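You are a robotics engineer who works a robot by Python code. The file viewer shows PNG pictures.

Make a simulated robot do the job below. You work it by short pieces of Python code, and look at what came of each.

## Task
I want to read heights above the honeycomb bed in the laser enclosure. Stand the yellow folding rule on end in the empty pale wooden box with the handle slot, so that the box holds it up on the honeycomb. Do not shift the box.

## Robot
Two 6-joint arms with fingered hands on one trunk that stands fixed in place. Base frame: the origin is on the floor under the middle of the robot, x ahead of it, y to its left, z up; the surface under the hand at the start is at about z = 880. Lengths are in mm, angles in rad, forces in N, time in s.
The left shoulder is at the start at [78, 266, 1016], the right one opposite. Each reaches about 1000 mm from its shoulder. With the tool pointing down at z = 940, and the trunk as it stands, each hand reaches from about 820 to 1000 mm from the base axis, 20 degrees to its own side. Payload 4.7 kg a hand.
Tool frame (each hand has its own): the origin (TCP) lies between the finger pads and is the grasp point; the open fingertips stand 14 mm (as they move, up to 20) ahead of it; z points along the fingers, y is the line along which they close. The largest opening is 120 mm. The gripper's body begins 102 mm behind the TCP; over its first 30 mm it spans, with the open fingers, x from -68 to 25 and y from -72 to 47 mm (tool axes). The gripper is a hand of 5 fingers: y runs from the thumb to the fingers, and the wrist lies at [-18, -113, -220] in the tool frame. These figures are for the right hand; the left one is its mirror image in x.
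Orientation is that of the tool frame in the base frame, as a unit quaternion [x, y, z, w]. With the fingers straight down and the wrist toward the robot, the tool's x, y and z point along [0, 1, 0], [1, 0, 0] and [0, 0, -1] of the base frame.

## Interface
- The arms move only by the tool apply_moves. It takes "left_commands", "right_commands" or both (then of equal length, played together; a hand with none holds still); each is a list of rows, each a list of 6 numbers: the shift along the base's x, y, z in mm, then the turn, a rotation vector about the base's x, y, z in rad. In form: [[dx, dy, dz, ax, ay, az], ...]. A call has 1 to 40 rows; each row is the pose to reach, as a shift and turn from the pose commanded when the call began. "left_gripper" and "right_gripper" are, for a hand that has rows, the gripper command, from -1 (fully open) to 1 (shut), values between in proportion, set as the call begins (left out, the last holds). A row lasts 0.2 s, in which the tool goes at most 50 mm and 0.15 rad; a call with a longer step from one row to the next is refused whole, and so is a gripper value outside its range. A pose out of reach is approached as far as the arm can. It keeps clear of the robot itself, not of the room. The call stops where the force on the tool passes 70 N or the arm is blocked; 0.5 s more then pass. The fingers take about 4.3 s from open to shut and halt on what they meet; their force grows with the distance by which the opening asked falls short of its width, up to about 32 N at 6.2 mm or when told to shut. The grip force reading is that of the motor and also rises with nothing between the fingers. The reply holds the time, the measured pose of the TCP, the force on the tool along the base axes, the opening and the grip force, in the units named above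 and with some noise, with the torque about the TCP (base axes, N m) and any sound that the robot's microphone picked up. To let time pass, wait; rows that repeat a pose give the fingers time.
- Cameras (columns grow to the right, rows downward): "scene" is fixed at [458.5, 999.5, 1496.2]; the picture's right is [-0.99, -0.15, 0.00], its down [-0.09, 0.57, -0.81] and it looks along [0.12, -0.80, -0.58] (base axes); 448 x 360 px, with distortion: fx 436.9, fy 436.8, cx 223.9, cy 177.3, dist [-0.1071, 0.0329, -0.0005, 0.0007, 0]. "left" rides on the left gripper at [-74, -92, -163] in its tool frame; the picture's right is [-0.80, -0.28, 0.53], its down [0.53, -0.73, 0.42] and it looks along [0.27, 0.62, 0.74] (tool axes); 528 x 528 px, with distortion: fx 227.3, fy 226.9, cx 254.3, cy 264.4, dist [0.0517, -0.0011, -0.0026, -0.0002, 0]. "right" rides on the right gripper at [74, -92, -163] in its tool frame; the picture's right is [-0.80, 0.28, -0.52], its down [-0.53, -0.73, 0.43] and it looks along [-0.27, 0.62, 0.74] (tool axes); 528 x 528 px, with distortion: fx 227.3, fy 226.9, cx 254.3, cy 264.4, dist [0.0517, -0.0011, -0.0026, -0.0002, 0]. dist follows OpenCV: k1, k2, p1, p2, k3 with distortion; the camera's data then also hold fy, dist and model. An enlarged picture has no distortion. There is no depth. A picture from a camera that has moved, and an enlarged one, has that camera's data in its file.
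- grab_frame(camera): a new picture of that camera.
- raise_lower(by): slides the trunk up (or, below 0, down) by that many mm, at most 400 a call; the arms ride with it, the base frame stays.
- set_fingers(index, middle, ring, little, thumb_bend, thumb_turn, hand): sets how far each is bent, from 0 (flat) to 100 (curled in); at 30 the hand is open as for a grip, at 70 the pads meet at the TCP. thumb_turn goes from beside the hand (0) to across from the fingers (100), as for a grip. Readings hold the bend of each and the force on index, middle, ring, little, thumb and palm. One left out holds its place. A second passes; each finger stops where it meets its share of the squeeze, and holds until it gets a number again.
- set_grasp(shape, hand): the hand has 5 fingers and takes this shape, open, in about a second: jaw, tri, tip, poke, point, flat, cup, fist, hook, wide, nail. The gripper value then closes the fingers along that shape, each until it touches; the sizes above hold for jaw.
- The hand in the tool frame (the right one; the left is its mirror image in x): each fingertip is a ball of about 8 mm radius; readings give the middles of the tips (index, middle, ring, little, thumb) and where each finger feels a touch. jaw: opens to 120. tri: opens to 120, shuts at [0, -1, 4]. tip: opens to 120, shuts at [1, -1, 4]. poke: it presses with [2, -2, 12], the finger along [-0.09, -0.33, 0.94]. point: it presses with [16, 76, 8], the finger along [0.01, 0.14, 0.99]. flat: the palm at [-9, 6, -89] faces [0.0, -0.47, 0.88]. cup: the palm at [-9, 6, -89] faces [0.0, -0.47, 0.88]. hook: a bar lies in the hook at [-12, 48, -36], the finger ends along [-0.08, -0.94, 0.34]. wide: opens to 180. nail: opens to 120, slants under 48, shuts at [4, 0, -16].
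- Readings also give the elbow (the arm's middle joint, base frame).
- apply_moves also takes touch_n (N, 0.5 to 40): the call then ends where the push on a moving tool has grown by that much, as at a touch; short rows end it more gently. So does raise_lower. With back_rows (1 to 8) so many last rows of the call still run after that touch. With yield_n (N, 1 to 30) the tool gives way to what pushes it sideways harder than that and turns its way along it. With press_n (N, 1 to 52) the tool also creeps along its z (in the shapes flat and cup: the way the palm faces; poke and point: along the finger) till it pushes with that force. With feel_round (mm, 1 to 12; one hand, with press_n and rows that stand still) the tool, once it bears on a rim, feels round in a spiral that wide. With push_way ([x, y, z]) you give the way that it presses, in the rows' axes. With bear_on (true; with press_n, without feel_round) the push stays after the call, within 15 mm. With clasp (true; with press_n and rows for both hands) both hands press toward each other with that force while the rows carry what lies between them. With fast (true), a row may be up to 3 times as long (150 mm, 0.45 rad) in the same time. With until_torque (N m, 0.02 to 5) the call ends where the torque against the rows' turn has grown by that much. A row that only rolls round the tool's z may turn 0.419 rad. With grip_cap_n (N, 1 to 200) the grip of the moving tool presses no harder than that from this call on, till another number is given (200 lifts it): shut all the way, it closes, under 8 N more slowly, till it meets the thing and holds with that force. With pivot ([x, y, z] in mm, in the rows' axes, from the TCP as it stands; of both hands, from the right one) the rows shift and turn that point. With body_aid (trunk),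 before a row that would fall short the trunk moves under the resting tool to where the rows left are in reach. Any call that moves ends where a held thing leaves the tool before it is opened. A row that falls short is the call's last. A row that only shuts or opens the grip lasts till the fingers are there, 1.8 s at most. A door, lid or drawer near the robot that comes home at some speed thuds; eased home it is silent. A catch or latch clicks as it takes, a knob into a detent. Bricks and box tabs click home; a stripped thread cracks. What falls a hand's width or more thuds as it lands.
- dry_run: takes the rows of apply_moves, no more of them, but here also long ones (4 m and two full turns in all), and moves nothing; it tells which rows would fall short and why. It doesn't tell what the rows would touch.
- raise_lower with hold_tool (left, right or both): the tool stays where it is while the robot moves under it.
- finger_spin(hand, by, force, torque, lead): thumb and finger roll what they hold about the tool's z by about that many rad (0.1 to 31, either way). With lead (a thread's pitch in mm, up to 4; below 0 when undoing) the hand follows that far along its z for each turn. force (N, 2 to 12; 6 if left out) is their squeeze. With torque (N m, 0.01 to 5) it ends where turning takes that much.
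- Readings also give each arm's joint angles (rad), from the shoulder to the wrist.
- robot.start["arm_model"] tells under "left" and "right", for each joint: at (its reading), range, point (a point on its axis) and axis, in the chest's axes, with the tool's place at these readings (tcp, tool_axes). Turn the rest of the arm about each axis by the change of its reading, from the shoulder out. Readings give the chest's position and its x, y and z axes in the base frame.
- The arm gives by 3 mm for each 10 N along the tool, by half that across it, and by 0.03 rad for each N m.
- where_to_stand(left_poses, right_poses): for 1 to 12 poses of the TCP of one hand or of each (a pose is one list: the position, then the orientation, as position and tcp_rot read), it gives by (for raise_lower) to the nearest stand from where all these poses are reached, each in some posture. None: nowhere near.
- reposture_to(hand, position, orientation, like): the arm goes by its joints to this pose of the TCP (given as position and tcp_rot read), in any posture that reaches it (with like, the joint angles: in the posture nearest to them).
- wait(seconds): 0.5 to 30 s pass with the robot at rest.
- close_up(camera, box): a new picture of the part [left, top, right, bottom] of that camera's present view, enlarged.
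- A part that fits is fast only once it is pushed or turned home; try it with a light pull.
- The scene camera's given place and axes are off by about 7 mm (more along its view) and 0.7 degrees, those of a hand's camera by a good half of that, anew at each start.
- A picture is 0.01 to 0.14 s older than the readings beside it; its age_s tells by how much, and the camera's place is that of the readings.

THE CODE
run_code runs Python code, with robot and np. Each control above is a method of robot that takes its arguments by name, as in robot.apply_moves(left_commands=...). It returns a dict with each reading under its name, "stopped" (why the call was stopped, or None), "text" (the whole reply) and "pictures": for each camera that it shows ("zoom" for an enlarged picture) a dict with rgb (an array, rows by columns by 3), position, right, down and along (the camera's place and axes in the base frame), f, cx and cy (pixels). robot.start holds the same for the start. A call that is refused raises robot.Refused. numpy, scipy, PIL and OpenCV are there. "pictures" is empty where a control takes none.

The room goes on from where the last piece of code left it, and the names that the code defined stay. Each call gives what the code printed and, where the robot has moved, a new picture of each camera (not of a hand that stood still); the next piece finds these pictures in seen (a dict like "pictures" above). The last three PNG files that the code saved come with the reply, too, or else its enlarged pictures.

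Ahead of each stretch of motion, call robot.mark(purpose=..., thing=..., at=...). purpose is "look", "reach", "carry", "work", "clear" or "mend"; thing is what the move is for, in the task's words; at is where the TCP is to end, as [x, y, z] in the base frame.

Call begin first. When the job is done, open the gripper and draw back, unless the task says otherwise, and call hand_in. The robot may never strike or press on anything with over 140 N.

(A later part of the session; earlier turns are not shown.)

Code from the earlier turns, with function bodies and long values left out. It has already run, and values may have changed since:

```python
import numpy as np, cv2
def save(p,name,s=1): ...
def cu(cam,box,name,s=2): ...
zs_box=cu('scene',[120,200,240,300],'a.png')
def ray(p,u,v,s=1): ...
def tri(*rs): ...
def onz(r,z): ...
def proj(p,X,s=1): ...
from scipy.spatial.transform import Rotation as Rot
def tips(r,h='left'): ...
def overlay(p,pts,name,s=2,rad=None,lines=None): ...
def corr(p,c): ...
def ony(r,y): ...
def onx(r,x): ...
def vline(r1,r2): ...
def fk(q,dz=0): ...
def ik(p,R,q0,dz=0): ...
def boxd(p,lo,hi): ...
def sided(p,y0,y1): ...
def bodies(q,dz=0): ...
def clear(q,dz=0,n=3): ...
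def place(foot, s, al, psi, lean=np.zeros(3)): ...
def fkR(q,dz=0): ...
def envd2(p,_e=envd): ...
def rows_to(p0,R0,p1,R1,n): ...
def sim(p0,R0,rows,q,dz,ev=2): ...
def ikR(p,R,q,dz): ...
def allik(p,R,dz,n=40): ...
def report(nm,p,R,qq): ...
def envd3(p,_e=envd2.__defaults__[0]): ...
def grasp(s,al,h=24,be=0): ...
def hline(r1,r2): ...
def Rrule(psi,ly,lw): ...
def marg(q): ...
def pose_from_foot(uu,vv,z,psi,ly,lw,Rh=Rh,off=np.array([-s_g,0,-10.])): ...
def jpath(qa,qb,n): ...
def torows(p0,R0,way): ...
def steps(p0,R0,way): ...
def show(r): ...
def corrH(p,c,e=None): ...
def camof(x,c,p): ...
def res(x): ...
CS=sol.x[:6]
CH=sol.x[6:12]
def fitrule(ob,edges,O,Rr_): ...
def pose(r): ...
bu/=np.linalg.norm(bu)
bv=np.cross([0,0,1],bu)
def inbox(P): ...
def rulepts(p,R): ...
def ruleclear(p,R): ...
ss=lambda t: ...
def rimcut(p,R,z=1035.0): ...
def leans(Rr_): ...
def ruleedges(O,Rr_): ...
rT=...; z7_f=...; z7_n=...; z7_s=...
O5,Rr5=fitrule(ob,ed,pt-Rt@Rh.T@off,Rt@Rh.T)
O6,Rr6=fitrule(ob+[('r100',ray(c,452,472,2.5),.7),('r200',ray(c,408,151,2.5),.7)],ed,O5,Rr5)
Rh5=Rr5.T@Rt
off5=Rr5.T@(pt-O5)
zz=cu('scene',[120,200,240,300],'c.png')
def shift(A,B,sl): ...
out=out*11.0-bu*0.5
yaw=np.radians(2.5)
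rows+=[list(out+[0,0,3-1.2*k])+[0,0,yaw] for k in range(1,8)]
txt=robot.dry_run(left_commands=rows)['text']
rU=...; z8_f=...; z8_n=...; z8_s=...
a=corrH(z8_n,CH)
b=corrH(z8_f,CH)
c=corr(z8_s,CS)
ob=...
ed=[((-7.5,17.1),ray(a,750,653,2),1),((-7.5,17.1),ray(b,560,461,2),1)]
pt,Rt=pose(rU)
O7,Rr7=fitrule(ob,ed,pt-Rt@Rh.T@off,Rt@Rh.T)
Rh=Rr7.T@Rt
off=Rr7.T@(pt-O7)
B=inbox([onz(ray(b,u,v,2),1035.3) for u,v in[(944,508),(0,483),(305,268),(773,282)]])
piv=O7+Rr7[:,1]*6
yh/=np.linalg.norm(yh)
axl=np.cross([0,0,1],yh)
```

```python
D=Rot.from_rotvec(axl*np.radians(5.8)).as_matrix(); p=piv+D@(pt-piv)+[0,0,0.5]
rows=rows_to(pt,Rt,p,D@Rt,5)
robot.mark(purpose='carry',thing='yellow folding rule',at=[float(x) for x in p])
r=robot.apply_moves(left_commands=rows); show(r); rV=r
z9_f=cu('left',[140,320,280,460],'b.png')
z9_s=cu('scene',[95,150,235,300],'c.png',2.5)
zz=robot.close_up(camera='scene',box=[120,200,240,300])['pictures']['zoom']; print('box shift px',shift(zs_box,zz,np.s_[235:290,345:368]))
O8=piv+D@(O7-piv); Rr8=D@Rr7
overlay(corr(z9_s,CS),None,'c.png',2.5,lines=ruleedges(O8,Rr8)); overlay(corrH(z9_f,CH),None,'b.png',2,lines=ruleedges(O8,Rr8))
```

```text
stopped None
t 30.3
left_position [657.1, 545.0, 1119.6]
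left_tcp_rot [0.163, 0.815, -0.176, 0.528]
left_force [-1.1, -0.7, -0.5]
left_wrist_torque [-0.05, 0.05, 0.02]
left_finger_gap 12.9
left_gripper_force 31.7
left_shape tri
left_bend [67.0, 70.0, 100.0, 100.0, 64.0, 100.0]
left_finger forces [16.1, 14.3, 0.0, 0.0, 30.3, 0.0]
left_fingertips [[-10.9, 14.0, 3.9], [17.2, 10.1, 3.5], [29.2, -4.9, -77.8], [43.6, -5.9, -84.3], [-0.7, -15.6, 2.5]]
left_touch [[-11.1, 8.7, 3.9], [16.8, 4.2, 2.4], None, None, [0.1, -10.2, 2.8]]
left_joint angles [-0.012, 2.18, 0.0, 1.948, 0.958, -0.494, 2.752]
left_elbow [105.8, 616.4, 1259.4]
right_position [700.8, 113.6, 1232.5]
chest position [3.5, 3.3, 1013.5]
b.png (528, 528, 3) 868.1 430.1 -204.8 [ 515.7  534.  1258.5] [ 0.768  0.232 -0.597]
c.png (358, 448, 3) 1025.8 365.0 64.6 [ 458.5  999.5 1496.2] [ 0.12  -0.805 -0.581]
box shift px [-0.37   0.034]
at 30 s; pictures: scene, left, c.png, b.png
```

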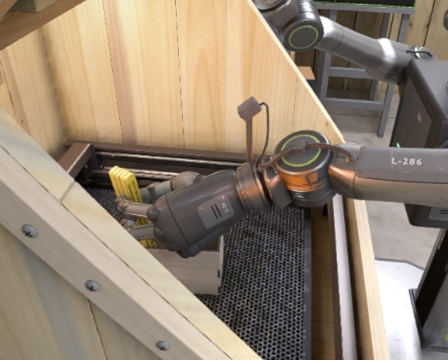

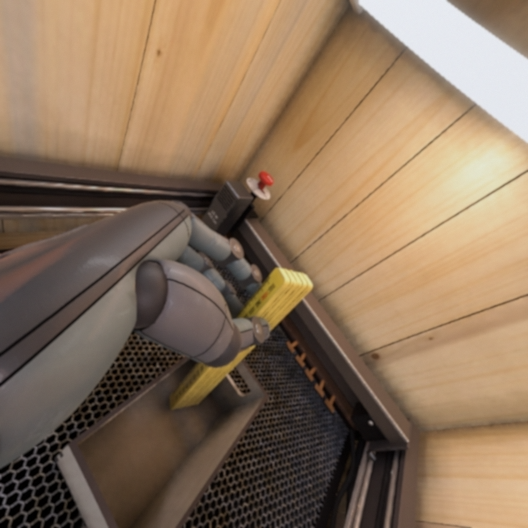

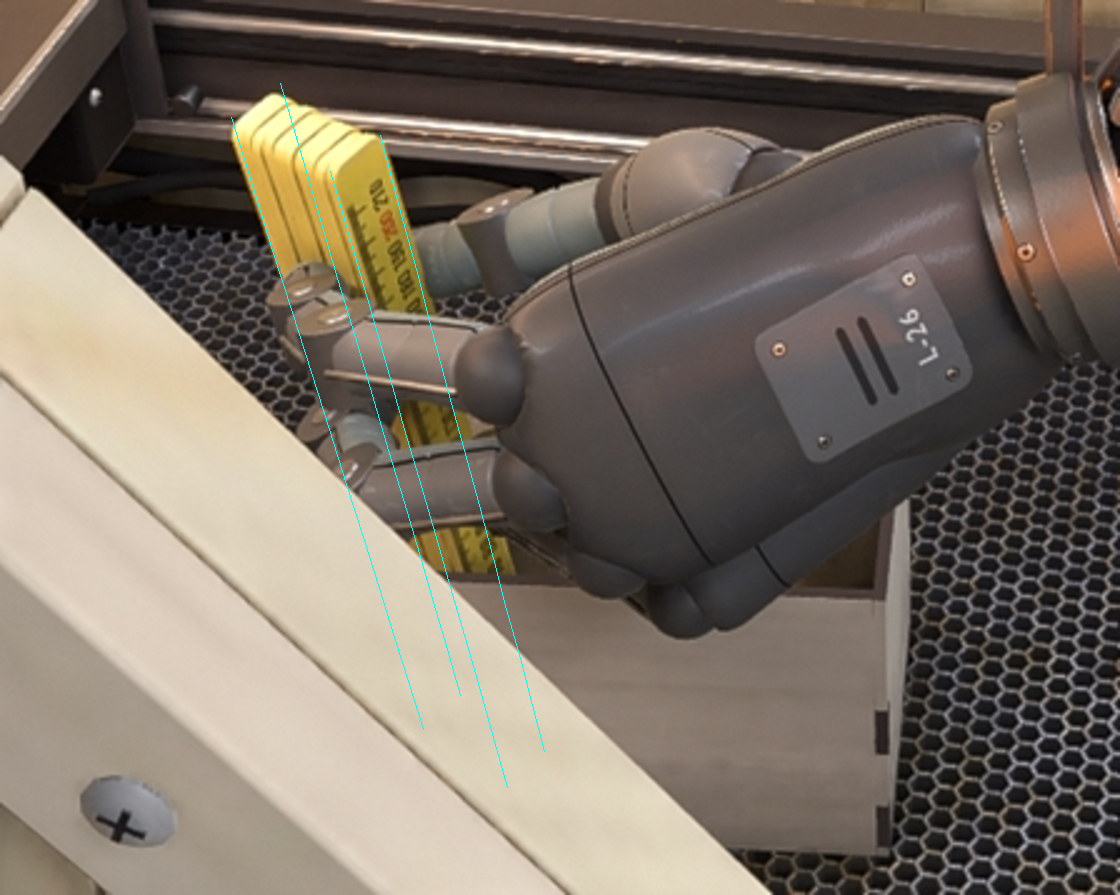

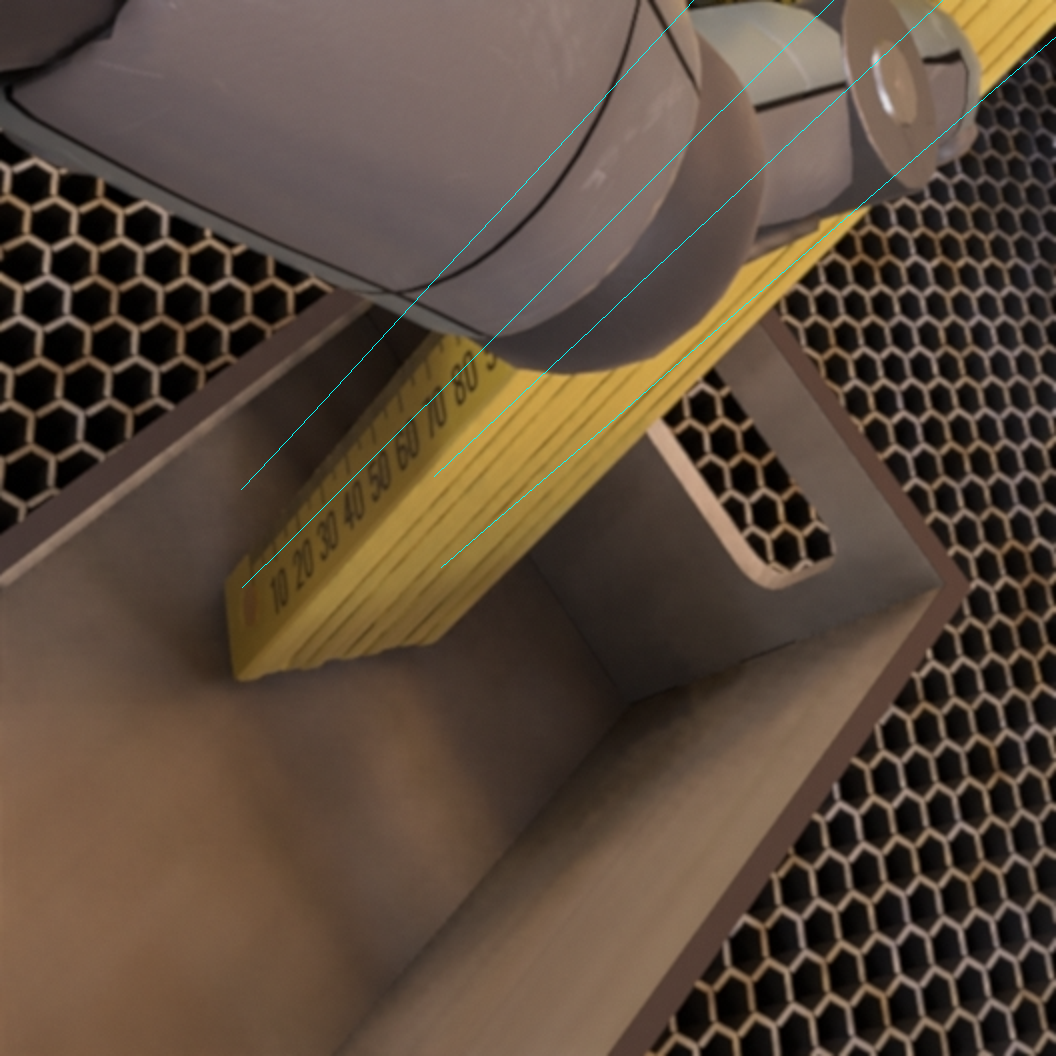

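```python
pt,Rt=pose(rV)
back=-yh*6.5; rv=-axl*np.radians(0.8)
rows=[list(back*f+[0,0,h])+list(rv*f) for f,h in[(0.6,2.0),(1,4.0),(1,4.5),(1,3.5)]]
rows+=[list(back+[0,0,3.5-1.2*k])+list(rv) for k in range(1,7)]
robot.mark(purpose='mend',thing='yellow folding rule',at=[float(x) for x in pt+back])
r=robot.apply_moves(left_commands=rows,left_gripper=0.795,touch_n=2.0); show(r); rW=r
zA_n=cu('left',[230,255,320,345],'a.png')
zA_f=cu('left',[140,320,280,460],'b.png')
zA_s=cu('scene',[95,150,235,300],'c.png',2.5)
zz=robot.close_up(camera='scene',box=[120,200,240,300])['pictures']['zoom']; print('box shift px',shift(zs_box,zz,np.s_[235:290,345:368]))
```

```text
stopped stopped in row 8 (left hand): the force on the tool changed by as much as was asked; the commanded pose now lies on the row's line, as far along as the tool got
t 32.4
left_position [654.7, 539.9, 1120.6]
left_tcp_rot [0.165, 0.815, -0.172, 0.528]
left_force [0.1, -0.4, 0.0]
left_wrist_torque [0.07, -0.01, -0.01]
left_finger_gap 14.0
left_gripper_force 8.6
left_shape tri
left_bend [66.0, 67.0, 100.0, 100.0, 65.0, 100.0]
left_finger forces [3.7, 3.9, 0.0, 0.0, 7.5, 0.0]
left_fingertips [[-10.9, 14.7, 5.3], [11.1, 14.0, 4.3], [29.2, -4.9, -77.8], [43.6, -5.9, -84.3], [-0.7, -15.6, 2.5]]
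left_touch [[-10.7, 8.1, 4.4], [11.3, 7.5, 4.4], None, None, [-1.3, -9.3, 2.7]]
left_joint angles [0.014, 2.164, 0.0, 1.972, 0.946, -0.529, 2.751]
left_elbow [99.3, 619.7, 1254.3]
right_position [701.2, 113.8, 1232.2]
chest position [3.9, 3.5, 1013.5]
a.png (528, 528, 3) 1335.5 142.9 55.2 [ 510.8  527.1 1259.8] [ 0.771  0.235 -0.592]
b.png (528, 528, 3) 868.1 430.1 -204.8 [ 510.8  527.1 1259.8] [ 0.771  0.235 -0.592]
c.png (358, 448, 3) 1025.8 365.0 64.6 [ 458.5  999.5 1496.2] [ 0.12  -0.805 -0.581]
box shift px [-0.306 -0.001]
at 32 s; pictures: scene, left, a.png, b.png, c.png
```

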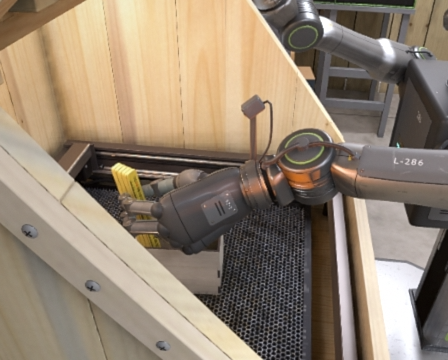

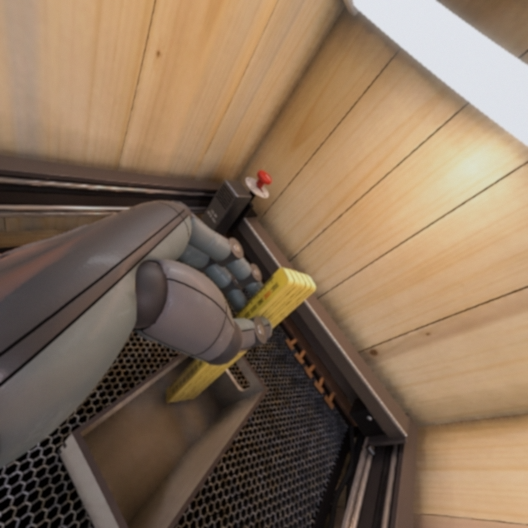

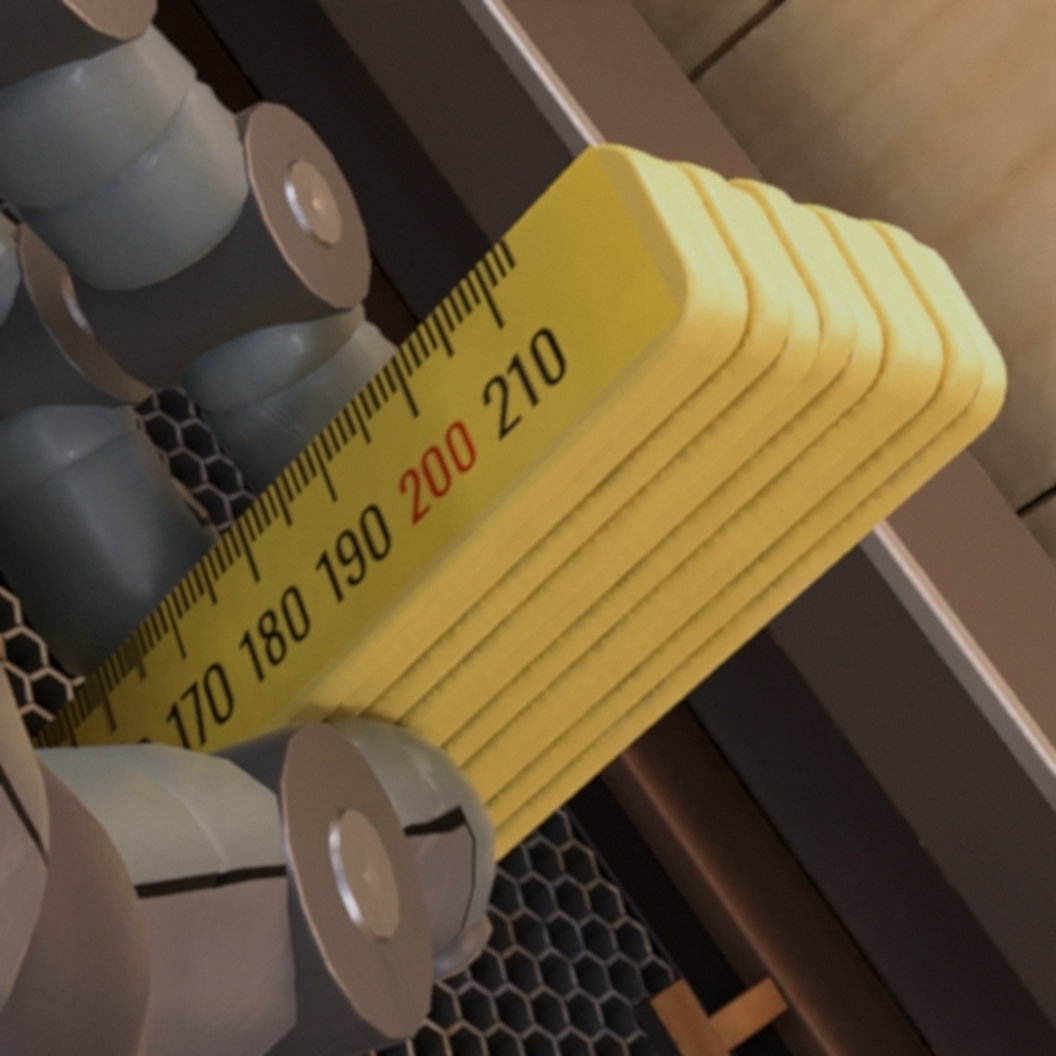

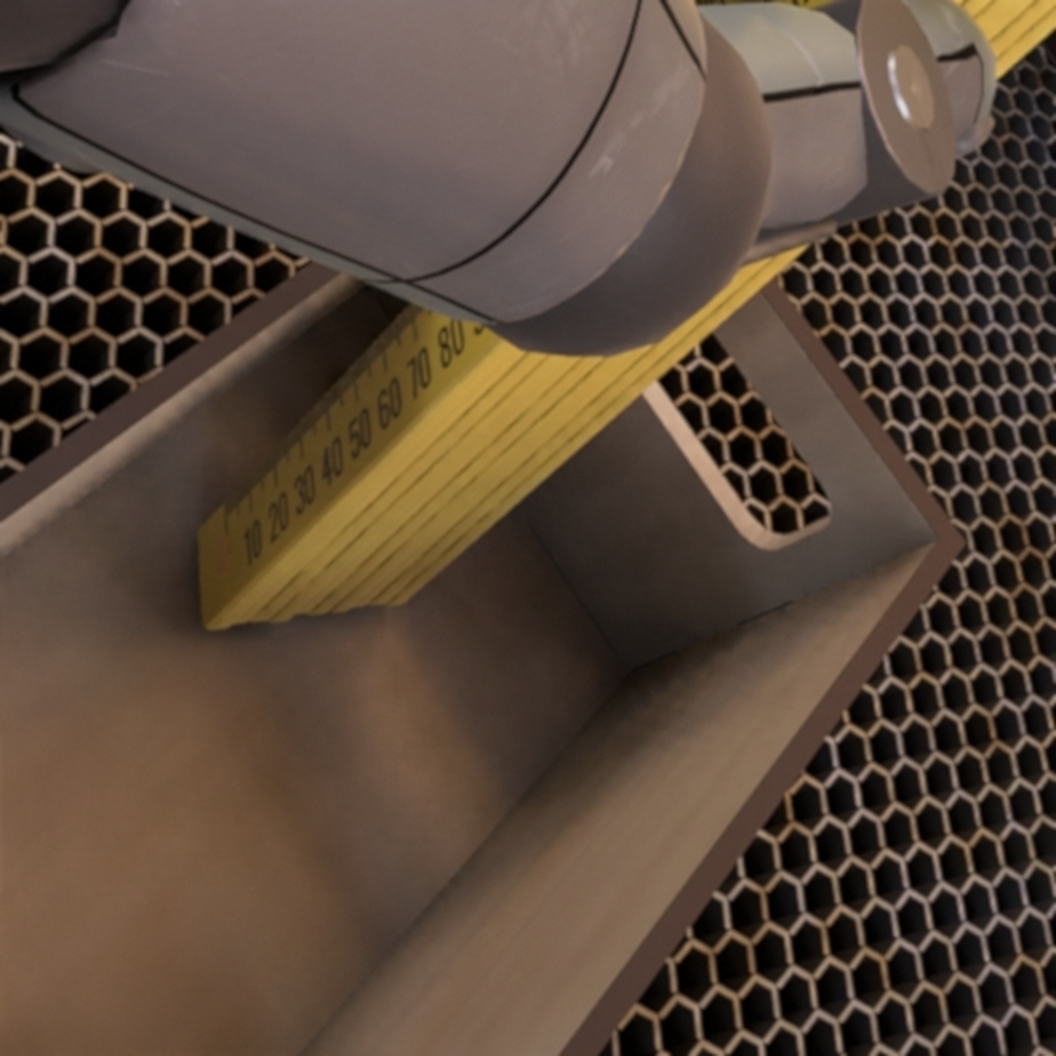

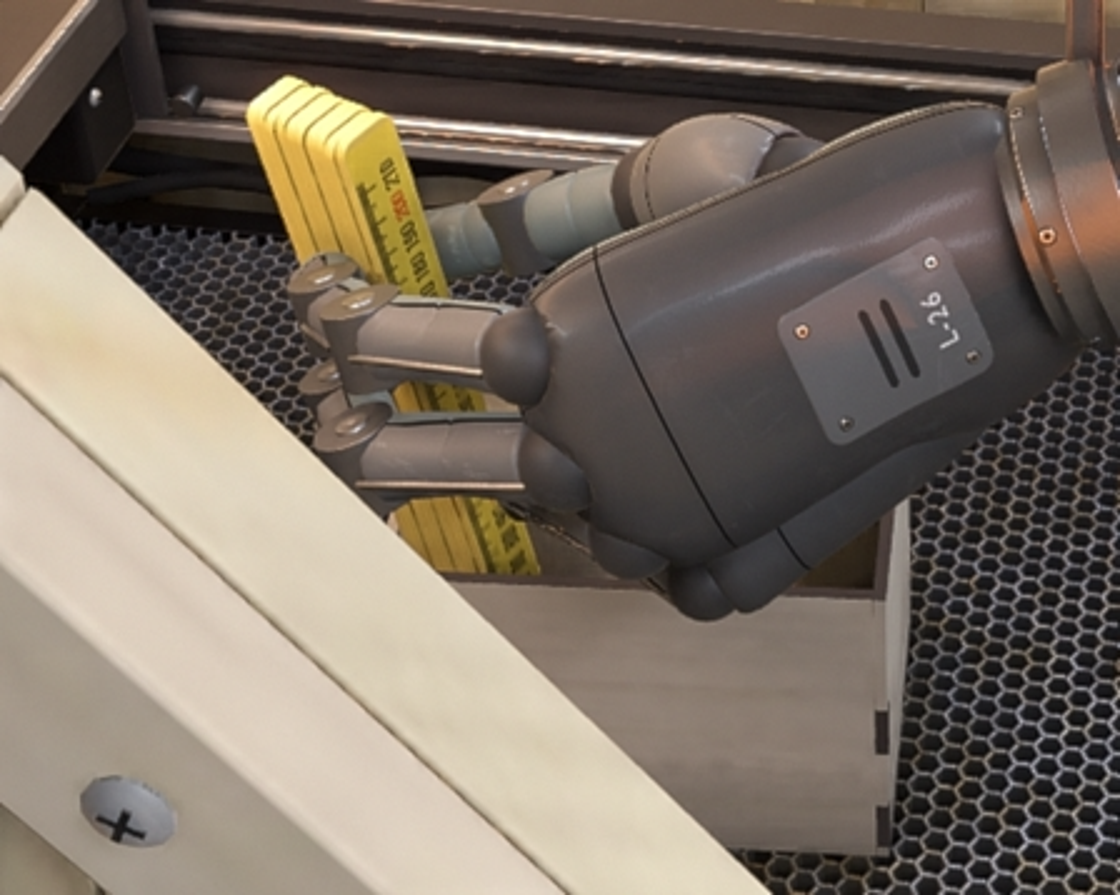

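```python
a=corrH(zA_n,CH); b=corrH(zA_f,CH); c=corr(zA_s,CS)
ob=[('rNR',ray(a,592,147,2),1),('rNL',ray(a,675,323,2),1),('r200',ray(a,438,472,2),1),('t200',ray(a,416,414,2),1),
('rFR',ray(b,197,529,2),1),('rFL',ray(b,205,626,2),1)]
ed=[((-7.5,17.1),ray(a,750,639,2),1),((-7.5,17.1),ray(b,560,470,2),1)]
pt,Rt=pose(rW); O9,Rr9=fitrule(ob,ed,pt-Rt@Rh.T@off,Rt@Rh.T); print(O9,inbox(O9),leans(Rr9))
Rh=Rr9.T@Rt; off=Rr9.T@(pt-O9)
B=inbox([onz(ray(b,u,v,2),1035.3) for u,v in[(936,540),(0,523),(340,273),(761,291)]]); print(B)
UW=B[[0,3],0].mean(); VW=B[[1,2],1].mean(); print('gaps',rimcut(pt,Rt))
fu,fv,fz=inbox(O9)[0]
for ly in(8,10,12,14,16): print(ly,np.round(rimcut(*pose_from_foot(fu,fv,fz,leans(Rr9)['psi'],ly,0,Rh,off)),1))
overlay(c,None,'c.png',2,lines=ruleedges(O9,Rr9))
```

```text
fit max res 0.38
[644.62  515.175 940.686] [[106.677  55.075 940.686]] {'psi': np.float64(-29.2), 'ly': np.float64(8.3), 'lw': np.float64(2.9), 'tilt': np.float64(8.8)}
[[ 142.842    3.634 1035.3  ]
 [  43.674   87.277 1035.3  ]
 [  91.13    87.031 1035.3  ]
 [ 143.586   47.018 1035.3  ]]
gaps (np.float64(6.224804101077979), np.float64(7.435317733650265))
8 [10.5  5.2]
10 [8.6 2.4]
12 [ 6.6 -0.5]
14 [ 4.6 -3.4]
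16 [ 2.6 -6.4]
at 32 s; pictures: c.png
```

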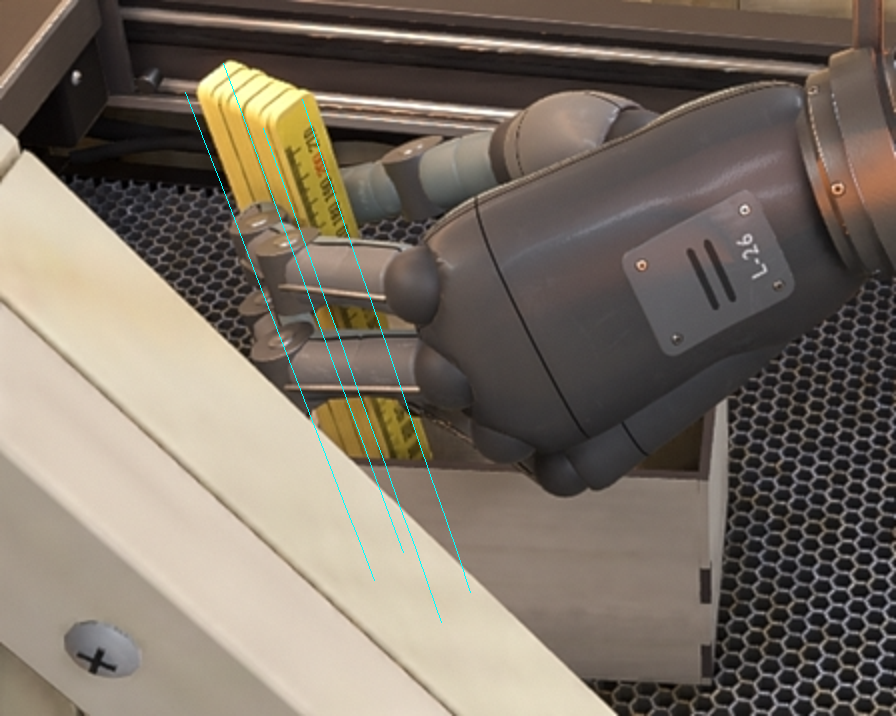

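```python
d=bu*5.0+bv*5.2
rows=[list(d*f+[0,0,h])+[0,0,0] for f,h in[(0.1,2.5),(0.55,3.2),(1,2.8),(1,0.7)]]
robot.mark(purpose='carry',thing='yellow folding rule',at=[float(x) for x in pt+d])
r=robot.apply_moves(left_commands=rows); show(r); rX=r
zB_f=cu('left',[140,320,280,460],'b.png')
zz=robot.close_up(camera='scene',box=[120,200,240,300])['pictures']['zoom']; print('box shift px',shift(zs_box,zz,np.s_[235:290,345:368]))
pt,Rt=pose(rX)
overlay(corrH(zB_f,CH),None,'b.png',2,lines=ruleedges(pt-Rt@Rh.T@off,Rt@Rh.T))
print(rimcut(pt,Rt))
# plan the way out
qX,_=ik(pt,Rt,np.array(rX['left_joint angles']))
for dd,rv in(([-30,22,130],[0,0,0]),([-45,25,120],[0.1,0.2,0]),([-70,25,110],[0.2,0.4,0]),([-100,25,100],[0.25,0.6,0])):
    R=Rot.from_rotvec(rv).as_matrix()@Rt; q,e=ik(pt+dd,R,[.1,2.4,0,1.8,1.6,-.5,2.1]); print(dd,rv,q.round(2),round(e,1),fk(q)[2][5].round(),clear(q))
```

```text
stopped None
t 33.8
left_position [659.6, 546.0, 1122.2]
left_tcp_rot [0.165, 0.814, -0.172, 0.529]
left_force [0.6, -0.2, -1.1]
left_wrist_torque [0.04, -0.03, -0.01]
left_finger_gap 13.4
left_gripper_force 10.1
left_shape tri
left_bend [65.0, 68.0, 100.0, 100.0, 66.0, 100.0]
left_finger forces [5.8, 5.2, 0.0, 0.1, 10.8, 0.0]
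left_fingertips [[-10.1, 15.3, 4.5], [10.8, 13.1, 3.2], [29.8, -5.9, -76.9], [43.2, -7.0, -83.3], [-1.0, -16.8, 3.4]]
left_touch [[-10.2, 9.6, 5.0], [10.7, 6.8, 2.6], None, None, [-1.1, -9.0, 2.8]]
left_joint angles [-0.012, 2.185, 0.0, 1.948, 0.948, -0.492, 2.759]
left_elbow [105.0, 613.8, 1259.0]
right_position [700.9, 113.8, 1232.5]
chest position [3.9, 3.5, 1013.5]
b.png (528, 528, 3) 868.1 430.1 -204.8 [ 515.9  531.8 1261.4] [ 0.77   0.238 -0.592]
box shift px [-0.368  0.008]
(np.float64(0.7455105013996786), np.float64(2.0560372631369574))
[-30, 22, 130] [0, 0, 0] [ 0.25  2.21  0.    1.74  1.59 -0.64  2.11] 0.0 [ 394.  569. 1332.] [('cam-lid', 65), ('cam-roof', 93), ('hand-roof', 102)]
[-45, 25, 120] [0.1, 0.2, 0] [ 0.16  2.34  0.    1.66  1.88 -0.73  1.82] 0.0 [ 400.  562. 1366.] [('cam-lid', 45), ('cam-roof', 77), ('hand-roof', 94)]
[-70, 25, 110] [0.2, 0.4, 0] [ 0.12  2.44  0.    1.6   2.03 -0.89  1.62] 0.0 [ 403.  548. 1395.] [('cam-lid', 35), ('cam-roof', 68), ('wrist-lid', 72)]
[-100, 25, 100] [0.25, 0.6, 0] [ 0.07  2.52  0.    1.54  2.14 -1.06  1.47] 0.0 [ 409.  537. 1417.] [('cam-lid', 31), ('wrist-lid', 51), ('cam-roof', 60)]
at 34 s; pictures: scene, left, b.png
```

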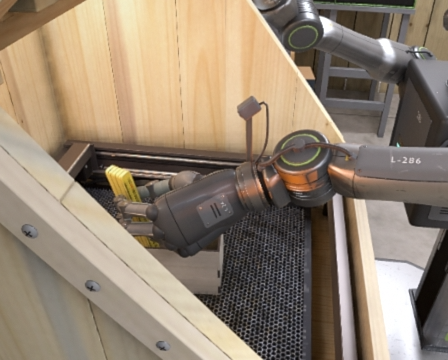

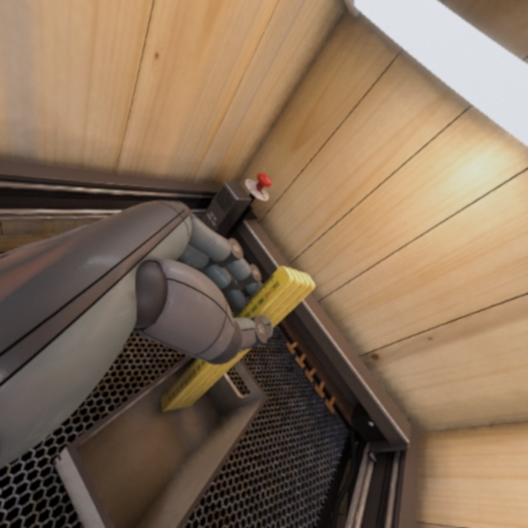

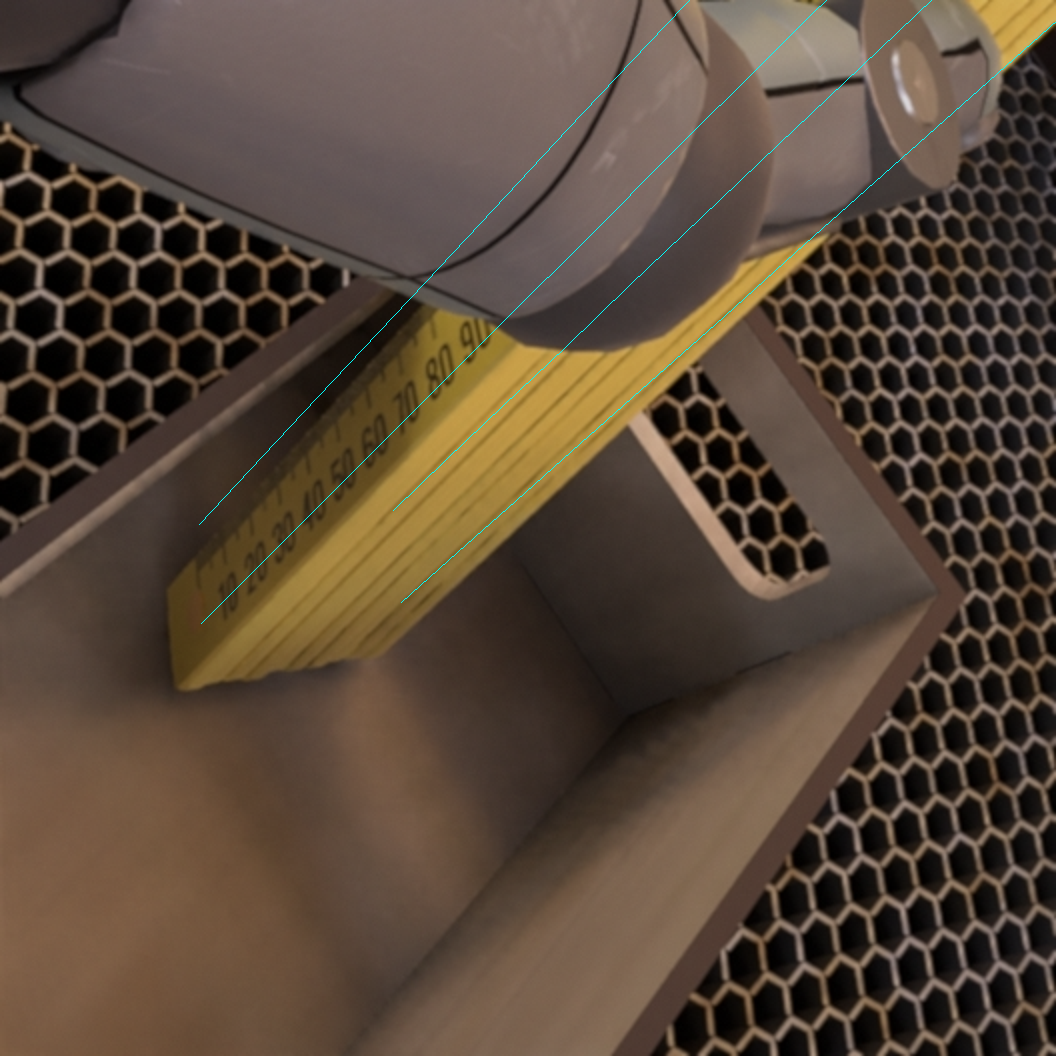

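```python
zB_n=cu('left',[230,255,320,345],'a.png')
zB_s=cu('scene',[95,150,235,300],'c.png',2.5)
b=corrH(zB_f,CH); bA=corrH(zA_f,CH)
print('foot corners now',inbox([onz(ray(b,u,v,2),942) for u,v in[(166,590),(176,687),(382,654)]]))
print('before',inbox([onz(ray(bA,u,v,2),942) for u,v in[(197,529),(205,626),(407,602)]]))
print(inbox([onz(ray(b,u,v,2),1035.3) for u,v in[(936,594),(0,583),(392,292),(744,319)]]))
```

```text
a.png (528, 528, 3) 1335.5 142.9 55.2 [ 515.9  531.8 1261.4] [ 0.77   0.238 -0.592]
c.png (358, 448, 3) 1025.8 365.0 64.6 [ 458.5  999.5 1496.2] [ 0.12  -0.805 -0.581]
foot corners now [[ 93.312  71.679 942.   ]
 [ 87.234  59.207 942.   ]
 [115.528  40.65  942.   ]]
before [[ 95.78   71.244 942.   ]
 [ 89.08   58.626 942.   ]
 [117.162  39.236 942.   ]]
[[ 144.258    3.431 1035.3  ]
 [  46.742   86.712 1035.3  ]
 [ 101.94    85.7   1035.3  ]
 [ 144.959   50.545 1035.3  ]]
at 34 s; pictures: a.png, c.png
```

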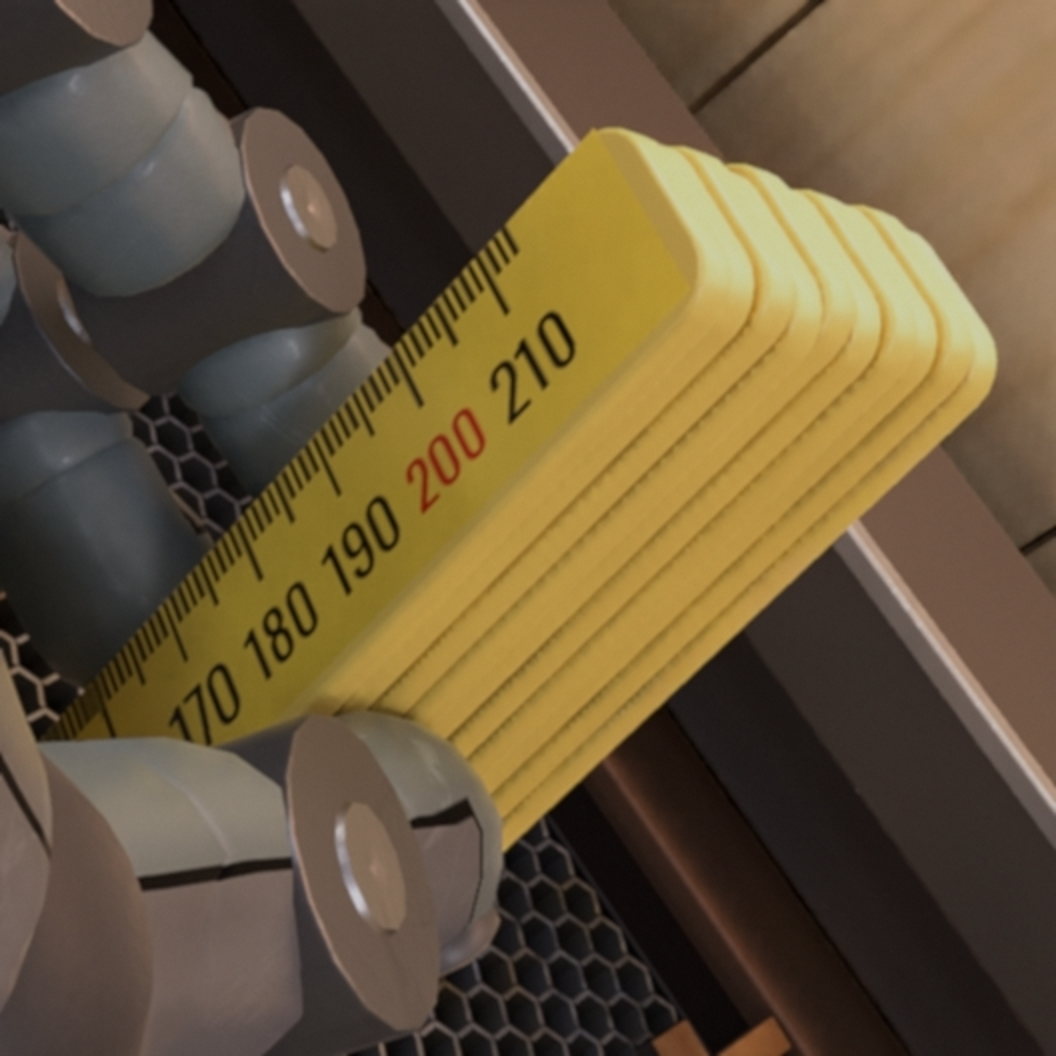

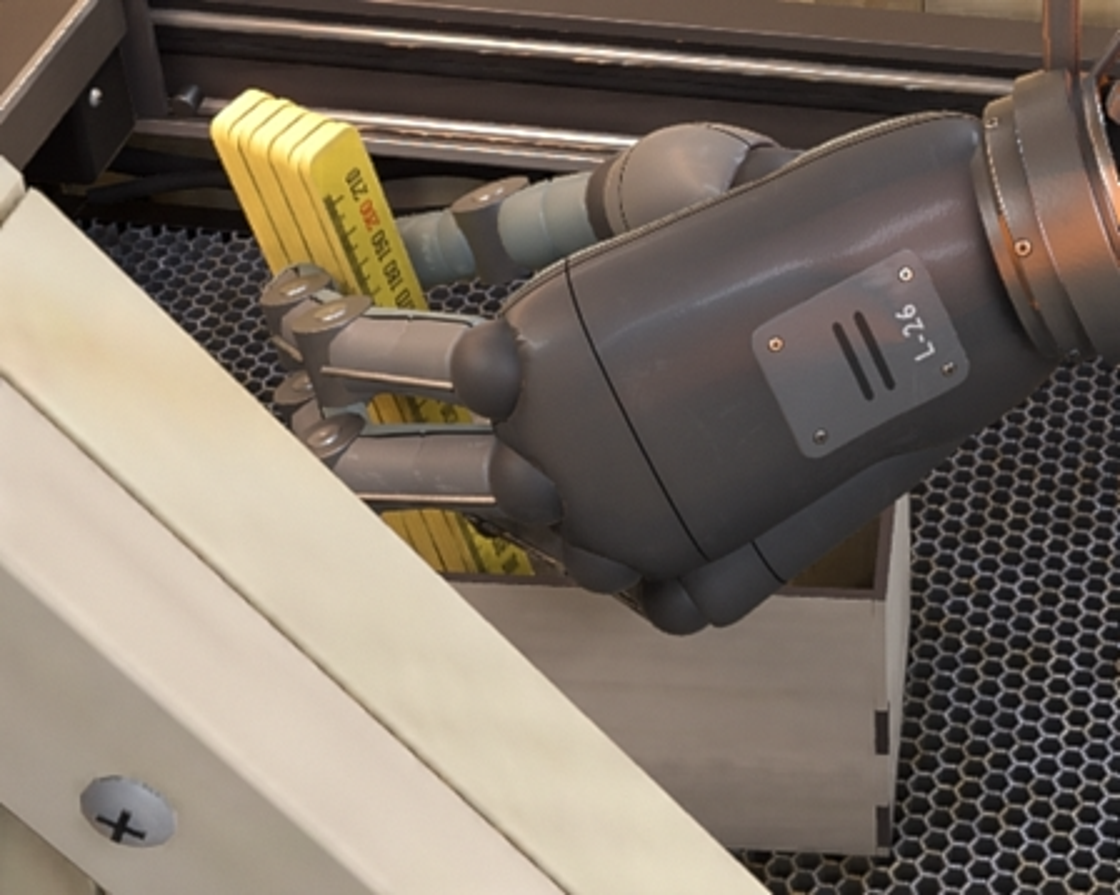

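```python
qO=np.array([0.2,2.36,0,1.68,1.95,-0.88,1.55]); pO=fk(qO)[0]
robot.mark(purpose='clear',thing='yellow folding rule',at=[float(x) for x in pO])
r=robot.apply_moves(left_commands=[[0]*6],left_gripper=0.1); show(r); rY=r
zC_n=cu('left',[200,230,320,350],'a.png')
zC_f=cu('left',[140,320,280,460],'b.png')
zC_s=cu('scene',[95,150,235,300],'c.png',2.5)
zz=robot.close_up(camera='scene',box=[120,200,240,300])['pictures']['zoom']; print('box shift px',shift(zs_box,zz,np.s_[235:290,345:368]))
```

```text
stopped None
t 35.7
left_position [659.5, 546.1, 1122.4]
left_tcp_rot [0.165, 0.814, -0.172, 0.529]
left_force [-0.1, -0.1, 0.1]
left_mean force [0.12, 0.18, -0.4]
left_wrist_torque [-0.03, 0.01, 0.01]
left_finger_gap 52.6
left_gripper_force 0.1
left_shape tri
left_bend [52.0, 52.0, 95.0, 97.0, 53.0, 100.0]
left_finger forces [0.0, 0.0, 0.0, 0.0, 0.0, 0.0]
left_fingertips [[-9.2, 35.1, 5.3], [10.5, 35.4, 4.3], [30.8, -9.0, -65.8], [42.9, -10.3, -74.3], [0.5, -37.0, 3.9]]
left_joint angles [-0.012, 2.185, 0.0, 1.946, 0.948, -0.492, 2.759]
left_elbow [105.0, 613.8, 1259.0]
right_position [700.9, 113.8, 1232.5]
chest position [3.8, 3.5, 1013.5]
a.png (528, 528, 3) 1002.2 239.0 151.5 [ 515.8  531.9 1261.7] [ 0.77   0.238 -0.592]
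b.png (528, 528, 3) 868.1 430.1 -204.8 [ 515.8  531.9 1261.7] [ 0.77   0.238 -0.592]
c.png (358, 448, 3) 1025.8 365.0 64.6 [ 458.5  999.5 1496.2] [ 0.12  -0.805 -0.581]
box shift px [-0.403  0.075]
at 36 s; pictures: scene, left, a.png, b.png, c.png
```

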